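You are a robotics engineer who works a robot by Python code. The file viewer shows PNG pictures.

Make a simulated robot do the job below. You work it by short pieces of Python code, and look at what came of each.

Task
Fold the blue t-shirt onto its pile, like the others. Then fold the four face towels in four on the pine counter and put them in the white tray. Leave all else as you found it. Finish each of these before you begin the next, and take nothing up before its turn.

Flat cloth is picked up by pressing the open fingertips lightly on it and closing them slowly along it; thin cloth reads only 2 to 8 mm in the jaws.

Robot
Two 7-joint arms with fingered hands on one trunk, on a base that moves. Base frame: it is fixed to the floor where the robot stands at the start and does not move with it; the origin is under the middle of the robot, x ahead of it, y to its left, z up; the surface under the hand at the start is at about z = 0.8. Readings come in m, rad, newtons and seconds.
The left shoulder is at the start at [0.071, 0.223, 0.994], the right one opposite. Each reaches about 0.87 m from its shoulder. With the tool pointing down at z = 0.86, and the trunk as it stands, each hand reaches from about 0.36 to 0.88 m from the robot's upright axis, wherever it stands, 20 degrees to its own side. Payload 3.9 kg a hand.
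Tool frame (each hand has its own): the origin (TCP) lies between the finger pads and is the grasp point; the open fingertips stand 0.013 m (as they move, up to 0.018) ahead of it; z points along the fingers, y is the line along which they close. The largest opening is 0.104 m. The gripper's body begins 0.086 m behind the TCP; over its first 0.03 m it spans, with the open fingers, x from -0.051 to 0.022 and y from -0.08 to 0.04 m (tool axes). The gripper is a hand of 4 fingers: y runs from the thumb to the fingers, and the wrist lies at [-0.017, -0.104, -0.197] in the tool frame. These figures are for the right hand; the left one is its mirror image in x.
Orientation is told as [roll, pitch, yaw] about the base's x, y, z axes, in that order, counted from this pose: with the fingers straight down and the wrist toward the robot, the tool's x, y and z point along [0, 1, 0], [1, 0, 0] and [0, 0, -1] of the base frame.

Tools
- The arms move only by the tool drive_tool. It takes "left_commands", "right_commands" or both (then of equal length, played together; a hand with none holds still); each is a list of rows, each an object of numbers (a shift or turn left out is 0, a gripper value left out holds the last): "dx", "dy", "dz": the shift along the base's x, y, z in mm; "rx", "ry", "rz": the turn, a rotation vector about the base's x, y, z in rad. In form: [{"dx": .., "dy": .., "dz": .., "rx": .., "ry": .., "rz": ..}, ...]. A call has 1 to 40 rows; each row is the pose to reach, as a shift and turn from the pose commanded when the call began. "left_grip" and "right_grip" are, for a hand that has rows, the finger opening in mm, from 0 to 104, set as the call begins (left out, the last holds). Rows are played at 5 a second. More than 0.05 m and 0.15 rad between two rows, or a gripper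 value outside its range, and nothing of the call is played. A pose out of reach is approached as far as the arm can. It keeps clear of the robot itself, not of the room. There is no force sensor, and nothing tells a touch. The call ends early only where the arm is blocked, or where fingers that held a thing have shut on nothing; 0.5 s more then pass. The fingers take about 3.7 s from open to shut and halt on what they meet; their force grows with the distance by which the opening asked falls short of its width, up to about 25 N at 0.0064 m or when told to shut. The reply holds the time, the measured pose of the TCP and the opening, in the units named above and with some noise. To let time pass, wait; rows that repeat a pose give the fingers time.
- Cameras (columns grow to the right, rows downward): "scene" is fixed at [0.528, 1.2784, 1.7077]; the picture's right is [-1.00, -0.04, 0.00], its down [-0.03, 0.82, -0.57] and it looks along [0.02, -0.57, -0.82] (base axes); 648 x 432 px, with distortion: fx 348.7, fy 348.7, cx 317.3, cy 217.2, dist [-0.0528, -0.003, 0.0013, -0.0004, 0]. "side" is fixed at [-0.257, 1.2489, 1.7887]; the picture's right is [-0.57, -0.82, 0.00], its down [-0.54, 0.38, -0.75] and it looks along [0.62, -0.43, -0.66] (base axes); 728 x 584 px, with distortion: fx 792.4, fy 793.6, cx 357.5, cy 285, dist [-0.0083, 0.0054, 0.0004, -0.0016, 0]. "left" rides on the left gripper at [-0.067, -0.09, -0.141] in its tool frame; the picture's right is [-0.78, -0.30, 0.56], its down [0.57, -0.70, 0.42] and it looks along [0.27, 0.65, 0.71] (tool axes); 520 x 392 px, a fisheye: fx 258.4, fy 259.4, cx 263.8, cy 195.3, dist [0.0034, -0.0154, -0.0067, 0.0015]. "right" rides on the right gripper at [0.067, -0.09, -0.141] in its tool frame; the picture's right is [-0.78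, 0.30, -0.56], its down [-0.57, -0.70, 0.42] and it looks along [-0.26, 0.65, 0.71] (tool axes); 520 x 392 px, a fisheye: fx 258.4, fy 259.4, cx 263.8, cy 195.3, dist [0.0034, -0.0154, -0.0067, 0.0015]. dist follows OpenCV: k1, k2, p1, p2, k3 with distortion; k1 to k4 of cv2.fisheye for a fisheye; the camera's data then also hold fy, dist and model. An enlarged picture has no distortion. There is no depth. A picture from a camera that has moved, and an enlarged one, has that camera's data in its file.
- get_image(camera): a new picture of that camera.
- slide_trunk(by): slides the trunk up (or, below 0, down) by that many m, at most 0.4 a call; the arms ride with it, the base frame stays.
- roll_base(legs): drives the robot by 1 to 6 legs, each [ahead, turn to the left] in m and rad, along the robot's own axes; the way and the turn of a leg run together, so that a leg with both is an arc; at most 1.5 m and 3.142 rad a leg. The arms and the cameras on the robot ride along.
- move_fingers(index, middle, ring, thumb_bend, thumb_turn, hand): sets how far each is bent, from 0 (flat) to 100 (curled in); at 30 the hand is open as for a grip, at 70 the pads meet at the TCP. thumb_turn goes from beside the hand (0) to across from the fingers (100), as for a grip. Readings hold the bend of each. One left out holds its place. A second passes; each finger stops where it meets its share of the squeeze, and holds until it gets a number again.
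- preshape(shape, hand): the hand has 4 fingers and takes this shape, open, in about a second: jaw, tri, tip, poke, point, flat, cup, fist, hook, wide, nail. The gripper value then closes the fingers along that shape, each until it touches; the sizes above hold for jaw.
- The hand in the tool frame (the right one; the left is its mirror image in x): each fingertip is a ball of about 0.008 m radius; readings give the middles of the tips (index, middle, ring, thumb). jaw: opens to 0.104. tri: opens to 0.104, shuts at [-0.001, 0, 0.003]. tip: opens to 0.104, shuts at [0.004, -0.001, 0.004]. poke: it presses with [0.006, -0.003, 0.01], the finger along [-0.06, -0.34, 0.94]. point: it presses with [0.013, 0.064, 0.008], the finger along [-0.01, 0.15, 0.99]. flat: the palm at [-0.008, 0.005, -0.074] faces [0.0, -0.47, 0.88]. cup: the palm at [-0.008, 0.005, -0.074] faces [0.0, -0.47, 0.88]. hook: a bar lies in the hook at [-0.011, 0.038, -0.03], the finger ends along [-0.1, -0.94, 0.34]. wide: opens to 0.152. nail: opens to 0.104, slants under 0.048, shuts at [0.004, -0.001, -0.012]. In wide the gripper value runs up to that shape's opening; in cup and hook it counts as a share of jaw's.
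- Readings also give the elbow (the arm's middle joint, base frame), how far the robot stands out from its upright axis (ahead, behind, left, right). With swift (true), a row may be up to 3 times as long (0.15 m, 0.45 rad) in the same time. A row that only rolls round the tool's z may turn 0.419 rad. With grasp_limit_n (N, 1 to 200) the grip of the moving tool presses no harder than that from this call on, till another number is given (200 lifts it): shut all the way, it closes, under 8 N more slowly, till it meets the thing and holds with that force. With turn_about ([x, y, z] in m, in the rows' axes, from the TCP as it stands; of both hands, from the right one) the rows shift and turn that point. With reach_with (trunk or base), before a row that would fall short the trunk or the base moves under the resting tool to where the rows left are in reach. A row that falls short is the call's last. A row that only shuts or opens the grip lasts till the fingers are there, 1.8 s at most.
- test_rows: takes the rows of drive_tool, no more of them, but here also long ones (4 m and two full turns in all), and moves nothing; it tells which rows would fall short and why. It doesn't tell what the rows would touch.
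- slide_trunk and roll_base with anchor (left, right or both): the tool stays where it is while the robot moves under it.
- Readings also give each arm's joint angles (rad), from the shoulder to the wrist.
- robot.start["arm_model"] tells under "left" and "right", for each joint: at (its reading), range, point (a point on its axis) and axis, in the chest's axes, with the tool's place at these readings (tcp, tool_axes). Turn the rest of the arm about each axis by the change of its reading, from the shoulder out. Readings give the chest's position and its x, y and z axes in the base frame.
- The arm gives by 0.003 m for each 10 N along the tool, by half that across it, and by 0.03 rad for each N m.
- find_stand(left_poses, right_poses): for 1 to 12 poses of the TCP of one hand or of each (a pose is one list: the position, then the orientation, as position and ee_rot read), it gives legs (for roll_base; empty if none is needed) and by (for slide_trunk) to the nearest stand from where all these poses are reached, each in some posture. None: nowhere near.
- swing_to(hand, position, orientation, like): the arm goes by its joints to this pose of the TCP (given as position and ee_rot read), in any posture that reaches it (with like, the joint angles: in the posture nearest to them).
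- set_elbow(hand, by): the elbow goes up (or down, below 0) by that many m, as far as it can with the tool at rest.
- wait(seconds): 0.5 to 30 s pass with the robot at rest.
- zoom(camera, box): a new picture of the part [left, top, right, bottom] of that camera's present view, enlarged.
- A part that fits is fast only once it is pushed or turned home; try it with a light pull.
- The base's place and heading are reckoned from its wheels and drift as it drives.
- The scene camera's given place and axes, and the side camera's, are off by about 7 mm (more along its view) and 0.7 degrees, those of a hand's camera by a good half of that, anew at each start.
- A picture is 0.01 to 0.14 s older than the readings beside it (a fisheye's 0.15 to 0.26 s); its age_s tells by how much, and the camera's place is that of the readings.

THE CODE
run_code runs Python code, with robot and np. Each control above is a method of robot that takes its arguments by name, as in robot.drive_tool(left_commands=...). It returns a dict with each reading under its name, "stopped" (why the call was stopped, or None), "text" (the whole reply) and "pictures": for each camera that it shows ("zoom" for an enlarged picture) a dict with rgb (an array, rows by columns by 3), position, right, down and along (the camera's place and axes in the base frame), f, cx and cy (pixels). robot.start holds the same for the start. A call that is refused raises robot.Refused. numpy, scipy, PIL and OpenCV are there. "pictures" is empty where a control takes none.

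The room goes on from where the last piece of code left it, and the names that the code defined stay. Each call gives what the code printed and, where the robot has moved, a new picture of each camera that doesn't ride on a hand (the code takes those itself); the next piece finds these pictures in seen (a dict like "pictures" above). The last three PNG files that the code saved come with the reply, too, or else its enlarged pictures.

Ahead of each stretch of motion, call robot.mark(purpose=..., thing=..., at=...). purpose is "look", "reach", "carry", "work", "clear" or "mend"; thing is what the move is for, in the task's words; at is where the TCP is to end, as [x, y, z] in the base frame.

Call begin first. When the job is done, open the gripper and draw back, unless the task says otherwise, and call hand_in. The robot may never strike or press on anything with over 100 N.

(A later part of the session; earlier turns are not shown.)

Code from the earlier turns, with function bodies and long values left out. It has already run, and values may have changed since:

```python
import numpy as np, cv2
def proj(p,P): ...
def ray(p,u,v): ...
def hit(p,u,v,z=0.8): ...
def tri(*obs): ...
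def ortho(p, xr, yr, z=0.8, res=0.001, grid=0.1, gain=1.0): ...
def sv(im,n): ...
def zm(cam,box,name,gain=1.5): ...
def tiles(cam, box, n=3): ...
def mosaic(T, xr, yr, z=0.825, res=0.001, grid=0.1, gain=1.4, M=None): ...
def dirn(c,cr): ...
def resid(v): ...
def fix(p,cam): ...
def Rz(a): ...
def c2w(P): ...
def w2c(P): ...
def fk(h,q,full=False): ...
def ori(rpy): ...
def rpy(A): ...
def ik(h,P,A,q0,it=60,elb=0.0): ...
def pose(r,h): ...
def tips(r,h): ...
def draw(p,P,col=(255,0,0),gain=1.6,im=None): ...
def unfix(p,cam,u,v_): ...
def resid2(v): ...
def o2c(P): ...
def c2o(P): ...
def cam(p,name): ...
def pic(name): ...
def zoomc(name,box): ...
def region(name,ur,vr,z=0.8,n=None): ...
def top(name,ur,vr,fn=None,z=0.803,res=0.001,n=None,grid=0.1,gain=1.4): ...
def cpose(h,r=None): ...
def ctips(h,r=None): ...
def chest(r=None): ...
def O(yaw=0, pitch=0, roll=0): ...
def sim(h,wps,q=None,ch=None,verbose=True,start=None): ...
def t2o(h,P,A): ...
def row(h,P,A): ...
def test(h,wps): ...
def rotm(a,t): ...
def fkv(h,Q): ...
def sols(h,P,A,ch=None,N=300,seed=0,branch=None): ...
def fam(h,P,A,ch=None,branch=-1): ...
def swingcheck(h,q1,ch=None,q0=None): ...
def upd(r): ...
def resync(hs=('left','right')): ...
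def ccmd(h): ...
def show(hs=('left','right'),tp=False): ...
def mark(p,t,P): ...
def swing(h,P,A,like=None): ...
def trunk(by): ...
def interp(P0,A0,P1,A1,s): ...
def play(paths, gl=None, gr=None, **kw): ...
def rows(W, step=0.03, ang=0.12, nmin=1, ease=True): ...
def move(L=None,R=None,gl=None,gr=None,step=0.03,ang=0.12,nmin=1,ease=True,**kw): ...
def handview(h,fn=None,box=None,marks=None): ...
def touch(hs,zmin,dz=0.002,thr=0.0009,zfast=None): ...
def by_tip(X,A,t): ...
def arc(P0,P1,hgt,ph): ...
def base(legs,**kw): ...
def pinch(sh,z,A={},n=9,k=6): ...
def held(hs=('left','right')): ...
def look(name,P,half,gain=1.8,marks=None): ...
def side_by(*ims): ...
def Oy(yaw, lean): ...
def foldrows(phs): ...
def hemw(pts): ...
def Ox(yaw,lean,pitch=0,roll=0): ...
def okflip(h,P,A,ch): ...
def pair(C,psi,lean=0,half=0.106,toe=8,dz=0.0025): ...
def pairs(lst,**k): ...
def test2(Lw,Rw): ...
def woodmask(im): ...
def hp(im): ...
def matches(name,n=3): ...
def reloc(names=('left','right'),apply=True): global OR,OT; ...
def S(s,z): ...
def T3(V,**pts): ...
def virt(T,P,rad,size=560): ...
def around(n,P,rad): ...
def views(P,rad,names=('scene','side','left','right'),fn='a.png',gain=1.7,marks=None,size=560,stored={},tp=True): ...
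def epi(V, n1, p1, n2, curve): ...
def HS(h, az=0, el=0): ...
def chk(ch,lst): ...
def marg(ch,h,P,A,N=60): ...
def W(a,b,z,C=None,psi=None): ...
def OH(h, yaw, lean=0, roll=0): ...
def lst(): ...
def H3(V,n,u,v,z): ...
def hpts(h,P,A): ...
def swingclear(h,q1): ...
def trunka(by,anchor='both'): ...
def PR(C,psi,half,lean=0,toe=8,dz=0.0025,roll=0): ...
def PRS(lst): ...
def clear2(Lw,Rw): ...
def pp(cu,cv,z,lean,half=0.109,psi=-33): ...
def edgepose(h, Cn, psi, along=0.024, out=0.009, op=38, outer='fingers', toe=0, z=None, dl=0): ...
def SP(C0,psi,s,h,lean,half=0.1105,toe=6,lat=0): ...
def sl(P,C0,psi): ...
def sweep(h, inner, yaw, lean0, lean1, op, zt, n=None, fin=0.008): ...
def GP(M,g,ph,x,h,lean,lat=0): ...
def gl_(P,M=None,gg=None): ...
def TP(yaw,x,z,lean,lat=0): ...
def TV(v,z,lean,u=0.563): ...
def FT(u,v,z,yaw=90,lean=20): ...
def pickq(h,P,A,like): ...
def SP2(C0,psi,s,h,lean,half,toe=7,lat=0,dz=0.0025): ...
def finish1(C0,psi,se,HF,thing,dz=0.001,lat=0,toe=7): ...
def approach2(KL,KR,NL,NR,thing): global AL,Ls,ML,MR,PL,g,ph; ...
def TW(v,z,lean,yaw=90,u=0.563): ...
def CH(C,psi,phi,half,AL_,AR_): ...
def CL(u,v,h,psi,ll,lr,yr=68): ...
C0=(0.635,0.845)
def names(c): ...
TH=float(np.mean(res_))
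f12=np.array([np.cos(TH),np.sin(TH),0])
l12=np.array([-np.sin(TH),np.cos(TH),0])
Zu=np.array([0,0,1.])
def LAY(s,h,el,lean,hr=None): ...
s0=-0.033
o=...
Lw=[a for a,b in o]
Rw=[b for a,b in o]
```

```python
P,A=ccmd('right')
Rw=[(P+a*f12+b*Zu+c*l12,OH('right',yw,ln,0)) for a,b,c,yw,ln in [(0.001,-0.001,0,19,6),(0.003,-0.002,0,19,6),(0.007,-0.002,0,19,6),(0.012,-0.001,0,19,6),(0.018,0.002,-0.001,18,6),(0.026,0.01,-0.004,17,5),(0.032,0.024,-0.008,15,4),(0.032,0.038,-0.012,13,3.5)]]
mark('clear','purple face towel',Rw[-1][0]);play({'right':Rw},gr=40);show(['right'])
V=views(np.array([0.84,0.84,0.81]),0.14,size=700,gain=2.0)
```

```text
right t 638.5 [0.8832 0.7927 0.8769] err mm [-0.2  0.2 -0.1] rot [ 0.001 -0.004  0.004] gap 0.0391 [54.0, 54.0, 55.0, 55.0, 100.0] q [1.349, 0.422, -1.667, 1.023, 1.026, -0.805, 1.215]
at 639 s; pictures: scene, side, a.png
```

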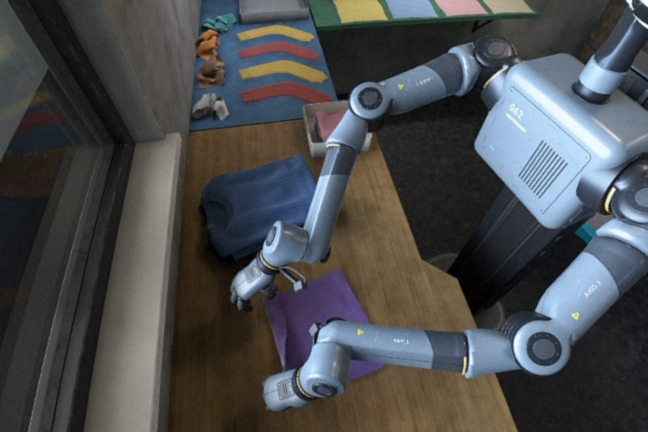

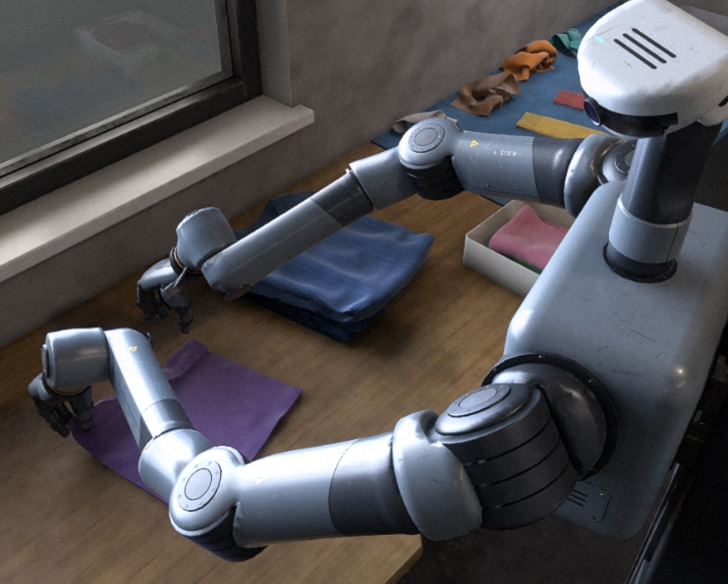

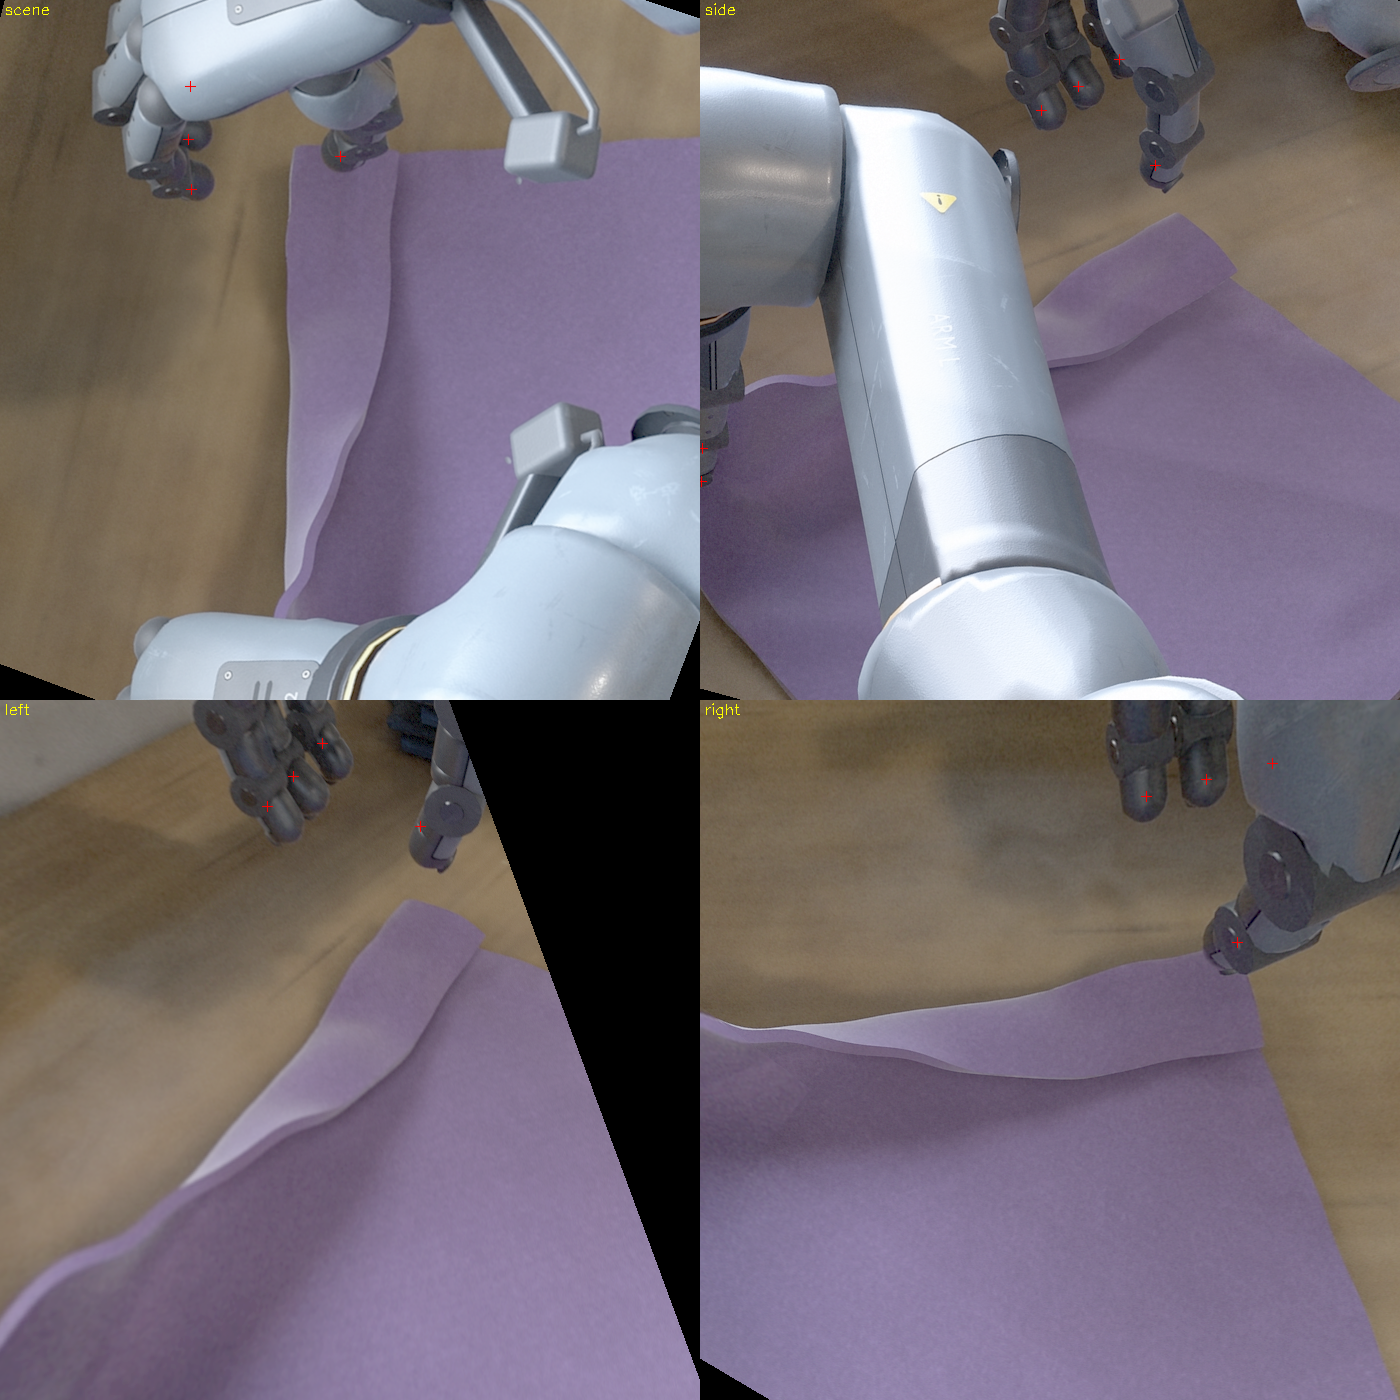

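```python
Cn=T3(V,scene=(398,152),side=(1238,270),left=(486,937),right=(1262,1048));print(sl(Cn,C0,12))
Cn=T3(V,scene=(398,152),side=(1238,270));print(sl(Cn,C0,12))
Cf=T3(V,scene=(294,147),side=(1177,213),left=(408,900));print(sl(Cf,C0,12))
sideE=[(1238,270),(1205,292),(1160,322),(1110,351),(1085,360),(1050,362)]
rightE=[(1262,1048),(1200,1057),(1140,1071),(1080,1079),(1020,1075),(965,1070),(915,1055),(820,1040),(745,1033)]
for p in [(396,190),(391,240),(390,290),(384,350),(365,415),(335,480),(308,550)]:
    a=epi(V,'scene',p,'side',sideE);b=epi(V,'scene',p,'right',rightE);print('   ',sl(a,C0,12),sl(b,C0,12))
V2=views(np.array([0.825,0.79,0.815]),0.07,size=700,gain=2.3)
```

```text
[0.8357 0.7562 0.8165] res mm [1.7 2.5 5.3 2.7]
[ 0.1779 -0.1286  0.0155]
[0.8367 0.7556 0.8188] res mm [0.1 0.1]
[ 0.1788 -0.1293  0.0178]
[0.8773 0.7596 0.8145] res mm [2.  2.9 4.6]
[ 0.2192 -0.1339  0.0135]
(396, 190) [0.8346 0.7713 0.8161] res 0.1 [1206.  291.]
(396, 190) [0.8341 0.7746 0.8244] res 0.1 [1226. 1053.]
    [ 0.1799 -0.1136  0.0151] [ 0.1801 -0.1102  0.0234]
(391, 240) [0.8327 0.7912 0.8114] res 0.0 [1166.  318.]
(391, 240) [0.8325 0.7927 0.8155] res 0.0 [1172. 1063.]
    [ 0.1822 -0.0938  0.0104] [ 0.1823 -0.0922  0.0145]
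(390, 290) [0.8291 0.8121 0.8108] res 0.1 [1125.  343.]
(390, 290) [0.829  0.813  0.8135] res 0.1 [1120. 1074.]
    [ 0.183  -0.0726  0.0098] [ 0.1832 -0.0716  0.0125]
(384, 350) [0.8264 0.8393 0.816 ] res 0.0 [1068.  361.]
(384, 350) [0.8258 0.8429 0.8271] res 0.0 [1042. 1076.]
    [ 0.186  -0.0453  0.015 ] [ 0.1862 -0.0417  0.0261]
(365, 415) [0.8268 0.8575 0.8182] res 10.1 [1050.  362.]
(365, 415) [0.8272 0.8754 0.8439] res 0.0 [ 944. 1064.]
    [ 0.1902 -0.0277  0.0172] [ 0.1943 -0.0102  0.0429]
(335, 480) [0.8301 0.8709 0.8155] res 24.2 [1050.  362.]
(335, 480) [0.8334 0.9027 0.8437] res 0.0 [ 864. 1047.]
    [ 0.1962 -0.0152  0.0145] [0.2061 0.0152 0.0427]
(308, 550) [0.8299 0.8873 0.8193] res 38.8 [1050.  362.]
(308, 550) [0.8382 0.9306 0.841 ] res 0.0 [ 786. 1037.]
    [0.1994 0.0008 0.0183] [0.2165 0.0415 0.04  ]
at 639 s; pictures: a.png
```

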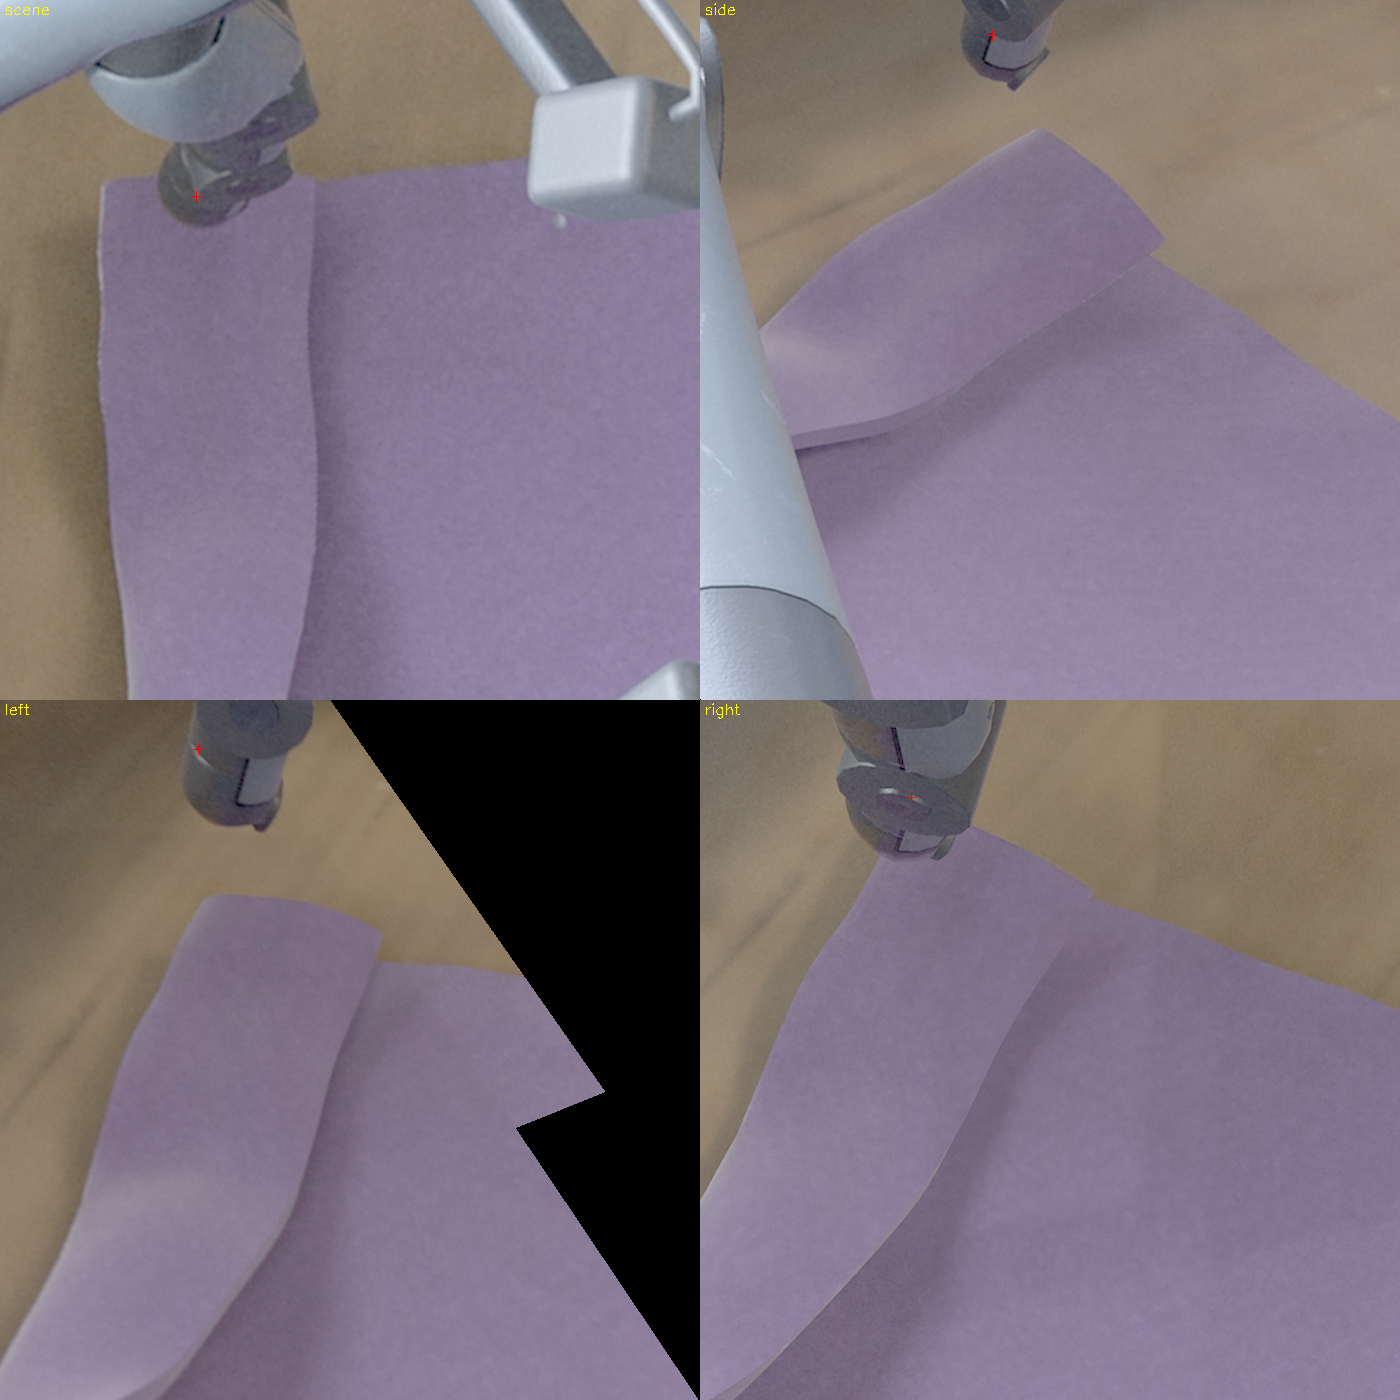

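```python
ttR=np.array([0.0,-0.035,0.0025])
def THR(s,lat,h,yaw,lean):
    X=np.array([C0[0],C0[1],0.801])+s*f12+lat*l12+h*Zu
    return by_tip(X,Oy(yaw,lean),ttR)
print(sl(ctips('right')[3],C0,12))
Rw1=[THR(0.175,-0.052,0.052,25,-11),THR(0.167,-0.042,0.03,28,-14),THR(0.167,-0.042,0.017,28,-15)]
Rw2=[THR(0.185,-0.052,0.0165,27,-14),THR(0.198,-0.078,0.020,23,-10),THR(0.208,-0.104,0.025,19,-5)]
clear2([ccmd('left')]*6,Rw1+Rw2)
t=test('right',Rw1+Rw2)
if 'every row' in t['text']:
    mark('reach','purple face towel, far right corner',Rw1[-1][0]);move(R=Rw1,gr=54,step=0.018);show(['right'],tp=True)
    V2=views(np.array([0.825,0.82,0.82]),0.08,size=700,gain=2.3)
```

```text
[ 0.2027 -0.1039  0.0741]
hand clearance [np.float64(0.085), np.float64(0.101), np.float64(0.108), np.float64(0.097), np.float64(0.093), np.float64(0.1)]
right every row is in reach
right fingertips at the last pose, as now bent (base frame): [[0.769, 0.997, 0.83], [0.779, 0.98, 0.83], [0.79, 0.962, 0.833], [0.725, 0.96, 0.826]]
right t 640.4 [0.8363 0.8537 0.8294] err mm [-0.1 -0.5 -0.1] rot [-0.001 -0.002 -0.   ] gap 0.0524 [49.0, 49.0, 49.0, 50.0, 100.0] q [1.152, 0.412, -1.7, 1.11, 0.192, -0.597, 1.679]
    tips [[0.0104, 0.0342, 0.004], [-0.0109, 0.0354, 0.0036], [-0.033, 0.0355, 0.0003], [-0.0008, -0.0361, 0.0034]] z [0.8344 0.8351 0.8384 0.8167]
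at 640 s; pictures: scene, side, a.png
```

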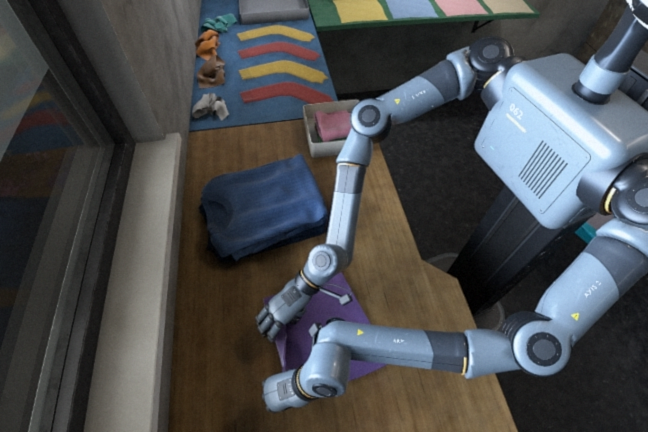

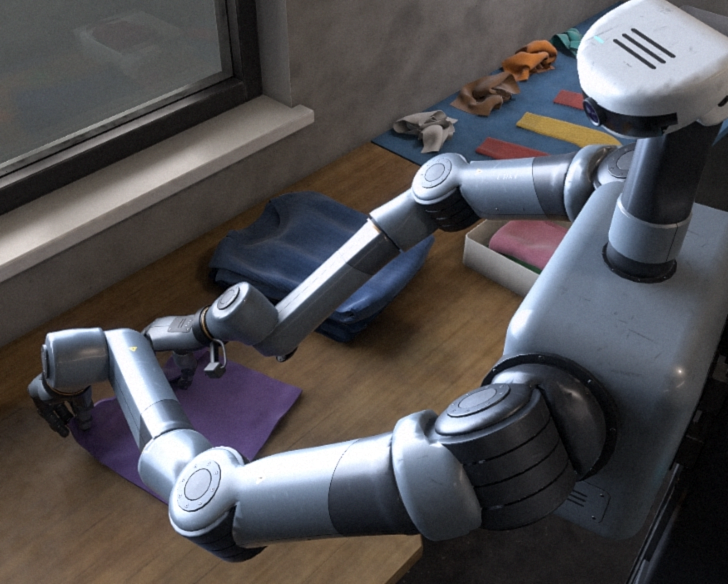

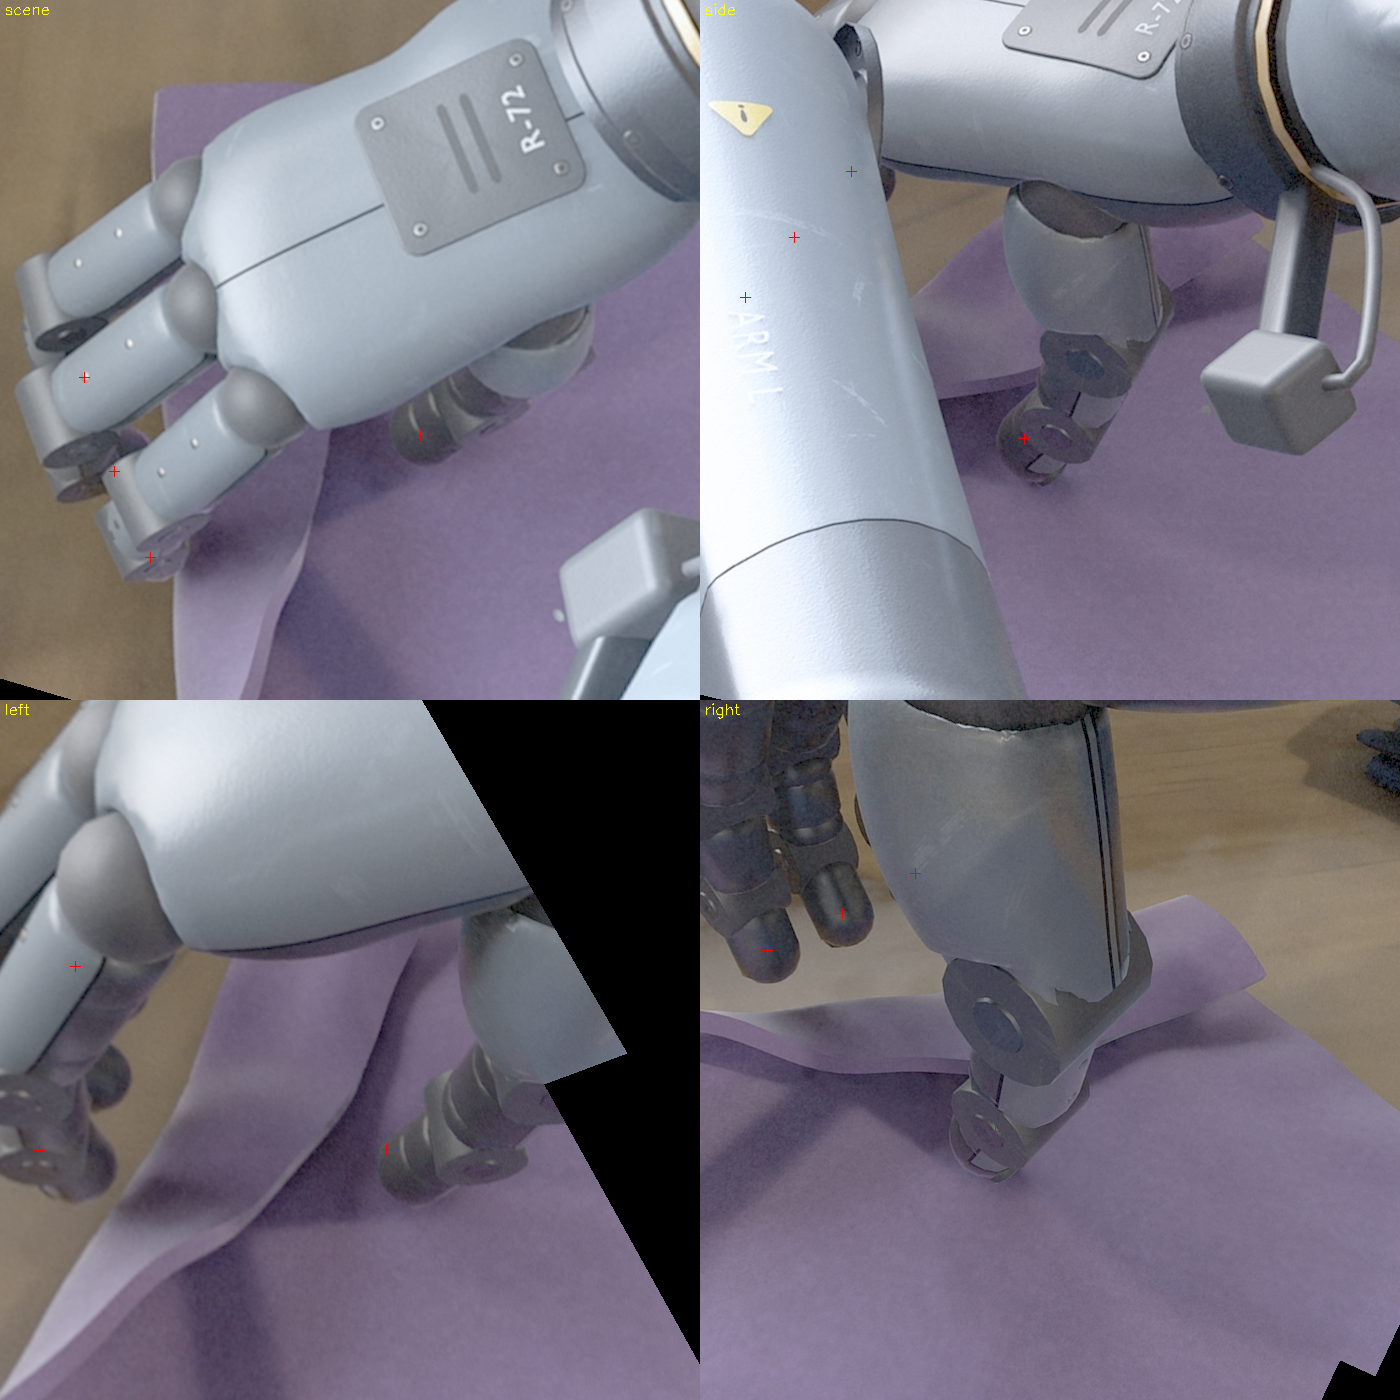

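```python
Rw2=[THR(0.188,-0.044,0.017,27,-15),THR(0.199,-0.07,0.020,23,-11),THR(0.208,-0.104,0.025,19,-5)]
mark('work','purple face towel, far right corner',Rw2[-1][0]);move(R=Rw2,step=0.011);show(['right'],tp=True)
V2=views(np.array([0.87,0.80,0.825]),0.08,size=700,gain=2.3)
```

```text
right t 642.9 [0.8928 0.798  0.8314] err mm [ 0.   0.2 -0.1] rot [0.002 0.001 0.   ] gap 0.0524 [49.0, 49.0, 49.0, 50.0, 100.0] q [1.255, 0.382, -1.752, 0.937, 0.75, -0.585, 1.368]
    tips [[0.0104, 0.0342, 0.004], [-0.0109, 0.0354, 0.0036], [-0.033, 0.0355, 0.0003], [-0.0008, -0.0361, 0.0034]] z [0.8304 0.8309 0.8341 0.8249]
at 643 s; pictures: scene, side, a.png
```

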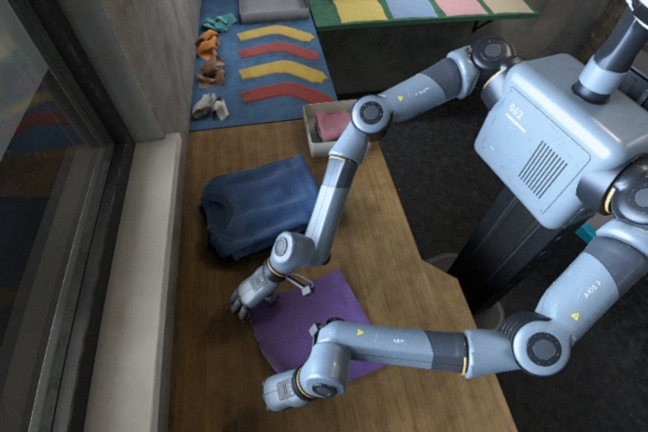

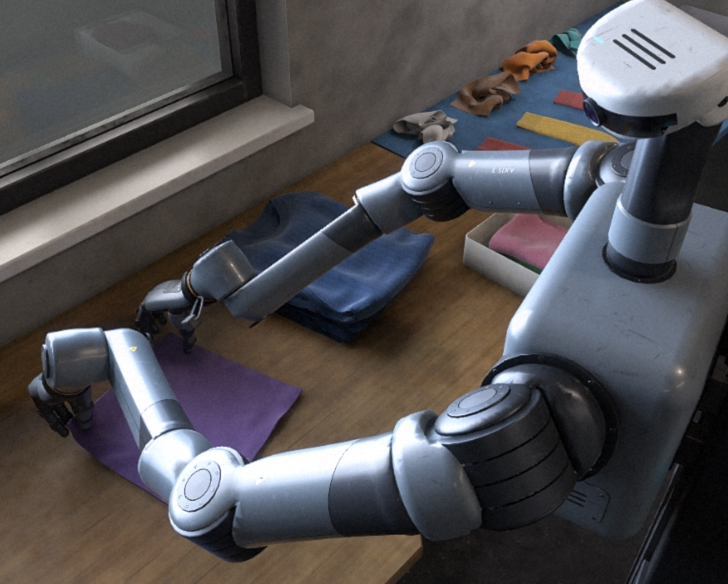

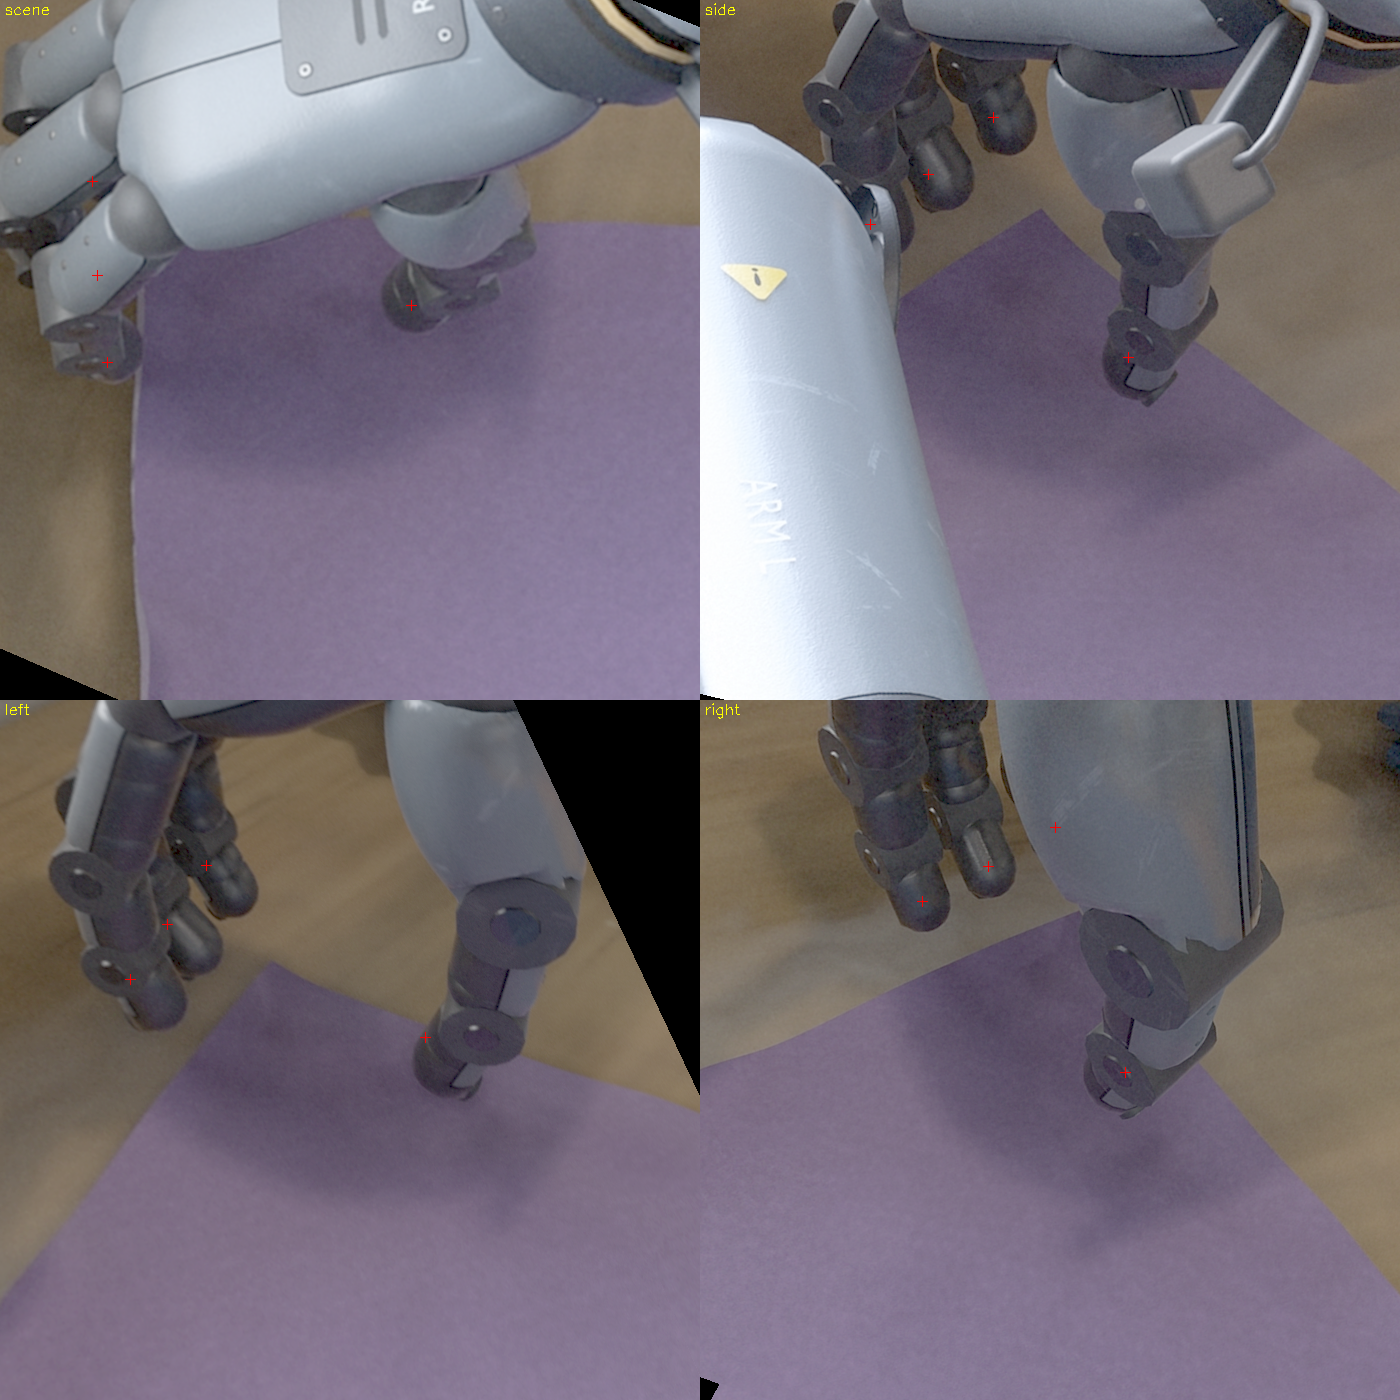

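```python
CR=H3(V2,'side',1043,209,0.806);print(CR,sl(CR,C0,12))
print(sl(H3(V2,'left',271,961,0.806),C0,12), sl(T3(V2,side=(1043,209),left=(271,961)),C0,12))
for n,p in [('scene',(143,300)),('scene',(133,470)),('scene',(148,690)),('scene',(600,224)),('side',(905,297)),('side',(1320,435)),('right',(1078,912)),('right',(900,985)),('right',(705,1066)),('right',(1282,1158))]:print(n,sl(H3(V2,n,*p,0.806),C0,12))
V=views(np.array([0.68,0.86,0.81]),0.2,names=('scene','side'),size=800,gain=2.0)
```

```text
[0.9297 0.7688 0.806 ] [ 0.2724 -0.1358  0.005 ]
[0.9236 0.7716 0.8079] res mm [3.3 3.3]
[ 0.2648 -0.1303  0.005 ] [ 0.267  -0.1318  0.0069]
scene [ 0.27   -0.1103  0.005 ]
scene [ 0.2694 -0.068   0.005 ]
scene [ 0.2624 -0.0155  0.005 ]
scene [ 0.1635 -0.135   0.005 ]
side [ 0.2709 -0.0915  0.005 ]
side [ 0.1734 -0.1341  0.005 ]
right [ 0.2751 -0.1327  0.005 ]
right [ 0.2733 -0.0741  0.005 ]
right [ 0.2714 -0.0198  0.005 ]
right [ 0.1789 -0.1322  0.005 ]
at 643 s; pictures: a.png
```

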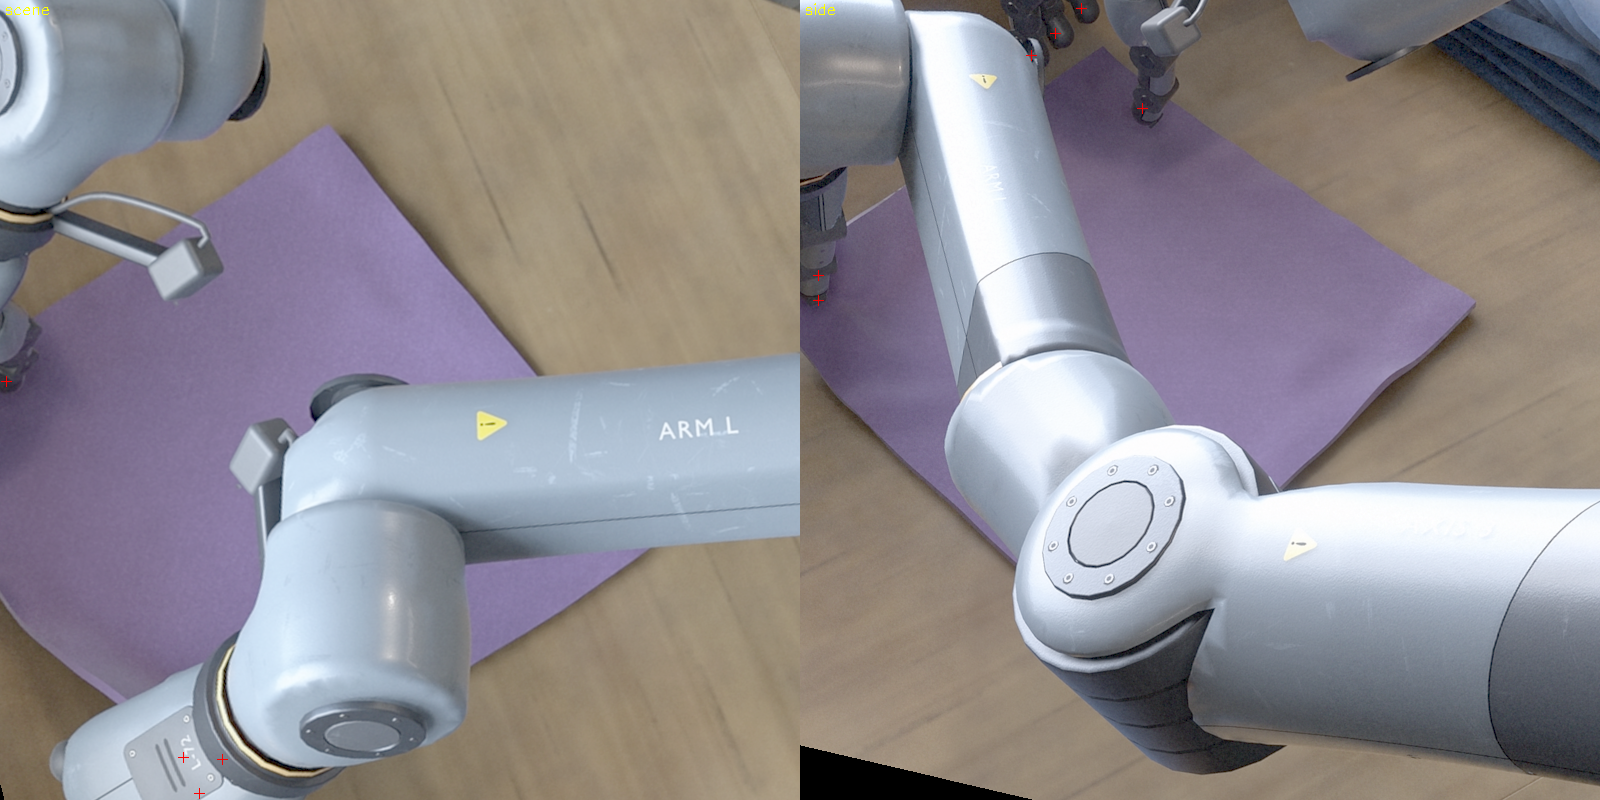

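```python
print(sl(T3(V,scene=(331,126),side=(1475,301)),C0,12))
for n,p in [('scene',(331,126)),('scene',(440,260)),('scene',(538,372)),('scene',(645,552)),('scene',(560,612)),('scene',(480,662)),('side',(1475,301)),('side',(1395,372)),('side',(1280,482)),('side',(1005,556)),('side',(900,462))]:print(n,sl(H3(V,n,*p,0.806),C0,12))
CRt=np.array([C0[0],C0[1],0.801])+0.2745*f12-0.133*l12
Pp,Ap=edgepose('right',CRt,12.5,along=0.026,out=0.011,op=44,z=0.8135);print(Pp,sl(Pp,C0,12))
P1=Pp-0.017*Ap[:,1]
test('right',[(Pp+[0,0,0.015],Ap),(Pp,Ap),(P1,Ap)])
print(marg(chest(),'right',Pp,Ap))
```

```text
[0.6596 0.7062 0.8115] res mm [0.5 0.5]
[-0.0048 -0.1409  0.0105]
scene [-0.0058 -0.1427  0.005 ]
scene [-0.0121 -0.0479  0.005 ]
scene [-0.02    0.0298  0.005 ]
scene [-0.0114  0.1352  0.005 ]
scene [0.0403 0.137  0.005 ]
scene [0.0864 0.1361 0.005 ]
side [-0.0019 -0.1453  0.005 ]
side [-0.0059 -0.0807  0.005 ]
side [-0.0148  0.0106  0.005 ]
side [0.0451 0.1367 0.005 ]
side [0.1236 0.1367 0.005 ]
[0.907  0.7932 0.8135] [ 0.2553 -0.1072  0.0125]
right right hand would fall short: row 2 (row 2: the arm is stretched; short by 0.007 m and 0.0 rad; another posture of the arm reaches the last pose; with reach_with the robot looks for a place from which the rows are in reach)
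right fingertips at the last pose, as now bent (base frame): [[0.776, 0.99, 0.809], [0.784, 0.971, 0.809], [0.794, 0.951, 0.813], [0.716, 0.951, 0.814]]
-1
at 643 s; pictures: scene, side
```

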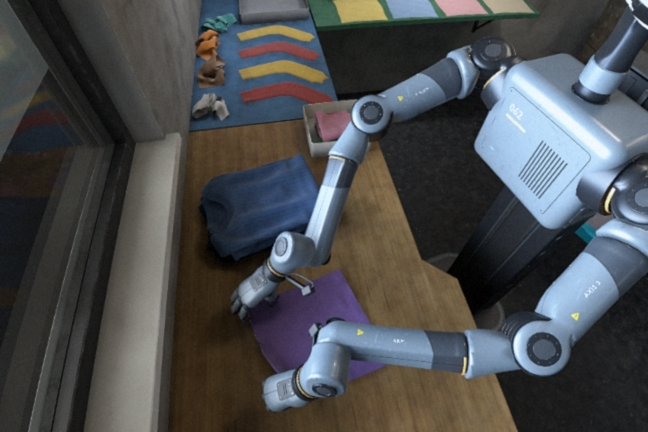

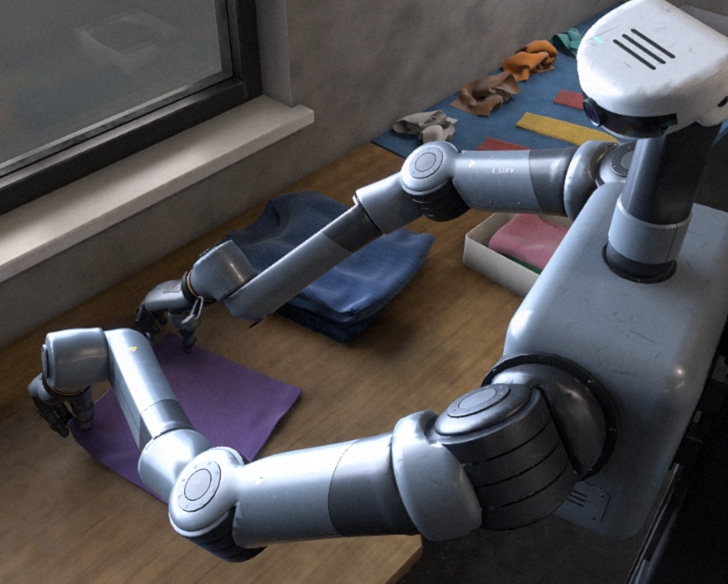

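```python
ch=chest();print(ch)
```

```text
(array([0.1564, 0.6615, 1.241 ]), array([[ 0.9756, -0.2195,  0.0002],
       [ 0.2195,  0.9756,  0.0001],
       [-0.0002, -0.0001,  1.    ]]))
at 643 s; pictures: none, as the robot has not moved
```

```python
Pp,Ap=edgepose('right',CRt,12.5,along=0.026,out=0.011,op=40,z=0.8135)
poses=[('right',Pp,Ap)]
for s,h,ln in [(0.025,0.027,-25),(-0.032,0.032,-23),(-0.049,0.062,-18)]:
    a,b=PR(*SP2(C0,12,s,h,ln,0.109,7,0,0.001));poses+=[('left',*a),('right',*b)]
Mx=np.array([C0[0],C0[1],0.801])+0.058*f12+0.137*l12;gg=-l12
for x,h,ln in [(0.022,0.01,-6),(0.14,0.095,10),(0.232,0.031,24),(0.297,0.07,10)]:poses.append(('left',*GP(Mx,gg,-78,x,h,ln)))
for dz in (0,-0.03,-0.05,-0.07):
    c2=(ch[0]+[0,0,dz],ch[1]);print(dz,[round(float(marg(c2,*p)),2) for p in poses])
```

```text
0 [-1.0, 0.64, 0.72, 0.48, 0.56, 0.3, 0.42, 0.93, 0.9, 0.82, 0.83]
-0.03 [0.52, 0.54, 0.63, 0.38, 0.47, 0.21, 0.31, 0.89, 0.86, 0.86, 0.87]
-0.05 [0.65, 0.48, 0.55, 0.31, 0.39, 0.15, 0.26, 0.83, 0.84, 0.89, 0.89]
-0.07 [0.71, 0.42, 0.49, 0.25, 0.34, 0.1, 0.21, 0.79, 0.82, 0.92, 0.92]
at 643 s; pictures: none, as the robot has not moved
```

```python
mark('reach','purple face towel, far right corner',Pp)
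trunka(-0.035);print(chest()[0])
Rw=[(Pp+[0,0,0.013],Ap),(Pp,Ap)]
t=test('right',Rw)
if 'every row' in t['text']:
    move(R=Rw,gr=40,step=0.008);show(tp=True)
    V2=views(np.array([0.91,0.79,0.81]),0.06,size=600,gain=2.3)
```

```text
[0.1564 0.6614 1.207 ]
right every row is in reach
right fingertips at the last pose, as now bent (base frame): [[0.793, 0.998, 0.807], [0.801, 0.979, 0.807], [0.811, 0.959, 0.811], [0.733, 0.96, 0.812]]
left t 645.8 [0.8324 0.9974 0.8367] err mm [-0.7 -0.1  0.2] rot [0. 0. 0.] gap 0.0 [70.0, 70.0, 72.0, 70.0, 100.0] q [0.922, 0.585, -0.923, 1.098, 0.812, -0.963, 0.539]
    tips [[-0.0071, 0.0045, 0.0038], [0.011, 0.0047, 0.0059], [0.03, 0.0004, -0.0006], [0.0018, -0.0112, 0.0041]] z [0.8325 0.8303 0.8372 0.8337]
right t 645.8 [0.9096 0.7943 0.8158] err mm [0.6 0.6 2.3] rot [ 0.003 -0.005 -0.004] gap 0.0405 [56.0, 55.0, 54.0, 54.0, 100.0] q [1.319, 0.206, -1.698, 0.625, 1.197, -0.707, 1.014]
    tips [[0.0085, 0.0269, 0.0041], [-0.0118, 0.0276, 0.003], [-0.0322, 0.028, 0.0011], [0.0002, -0.0291, 0.0032]] z [0.8102 0.8112 0.8131 0.8142]
at 646 s; pictures: scene, side, a.png
```

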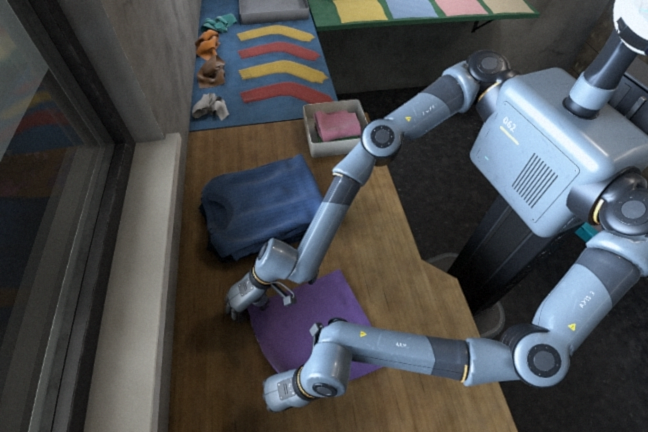

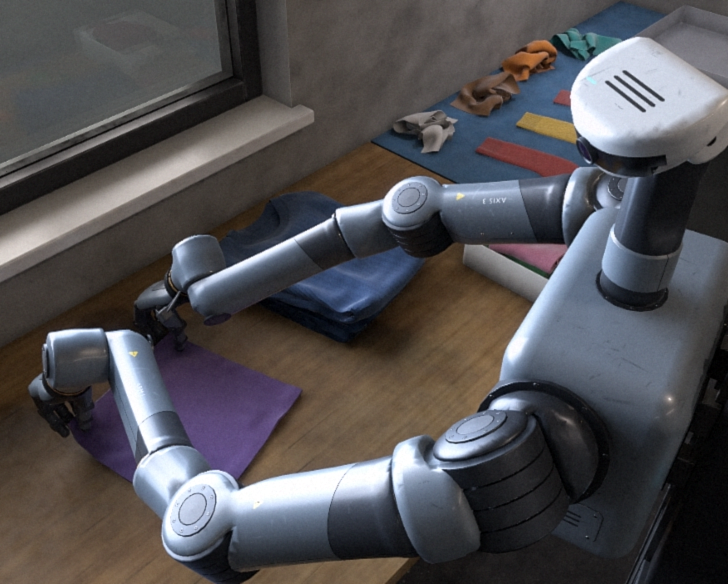

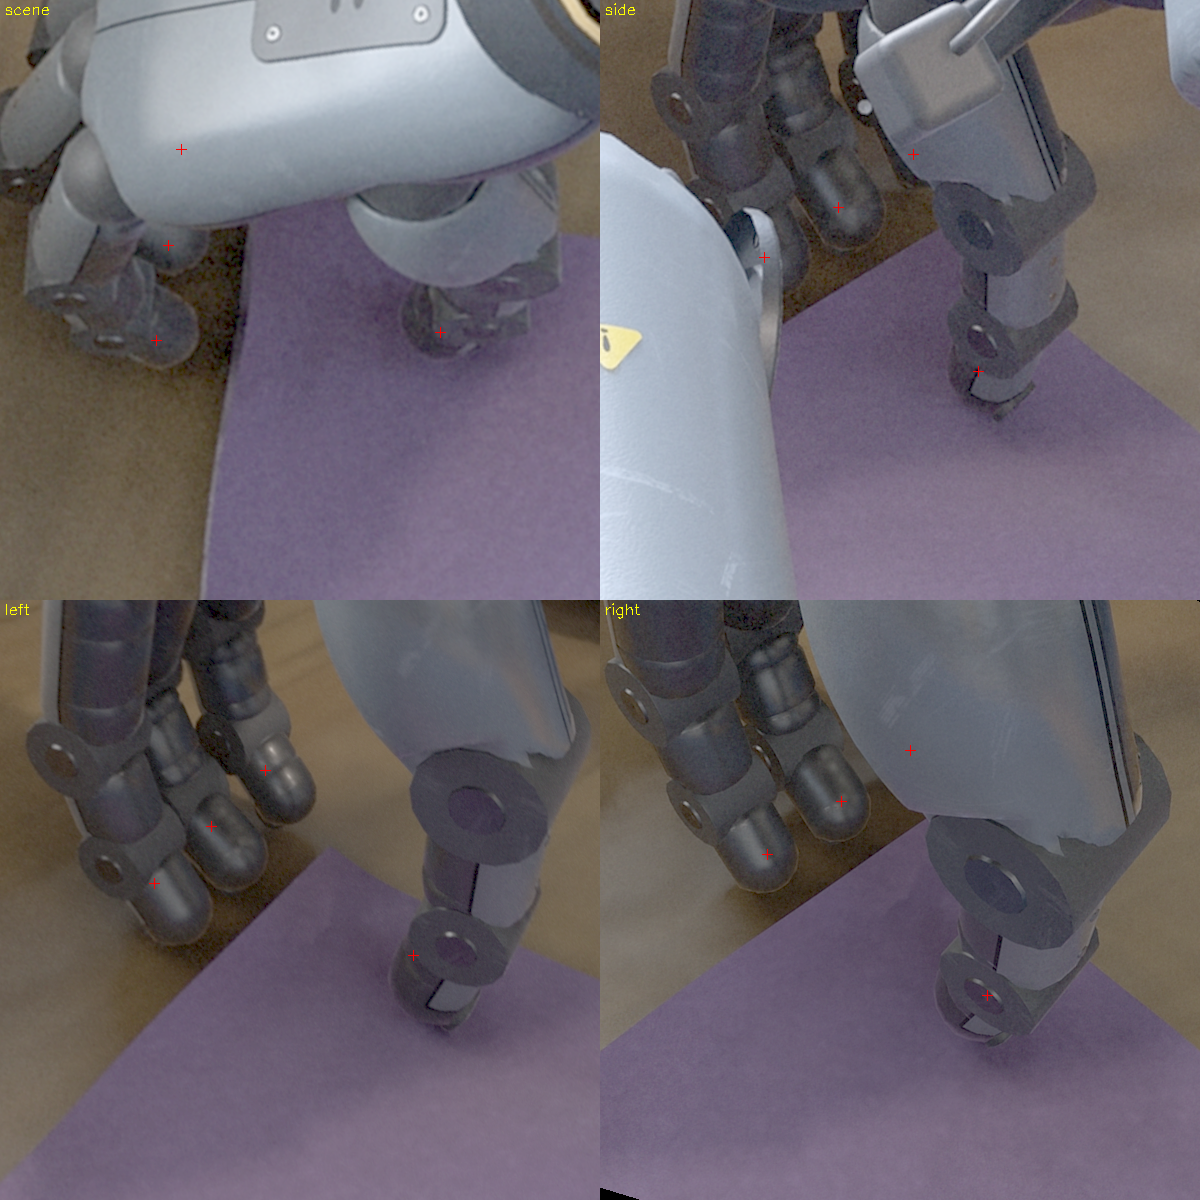

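```python
mark('work','purple face towel, far right corner',Pp-0.017*Ap[:,1])
pinch({'right':-0.017},{'right':0.8143},n=10,k=8);show(['right'],tp=True)
V2=views(np.array([0.895,0.80,0.82]),0.06,size=600,gain=2.3)
```

```text
right gap 0.0 thumb to index, middle mm [15.1 19. ] [70.0, 70.0, 72.0, 69.0, 100.0] (empty 12.7, 15.0)
right t 648.6 [0.892  0.7913 0.8163] err mm [-0.3  1.3  2. ] rot [ 0.    -0.001 -0.001] gap 0.0 [70.0, 70.0, 72.0, 69.0, 100.0] q [1.325, 0.33, -1.712, 0.859, 1.08, -0.738, 1.173]
    tips [[0.0072, 0.0022, 0.0049], [-0.0104, 0.0048, 0.0031], [-0.0296, -0.0002, -0.0003], [0.0001, -0.011, 0.0034]] z [0.8113 0.8129 0.8166 0.8136]
at 649 s; pictures: scene, side, a.png
```

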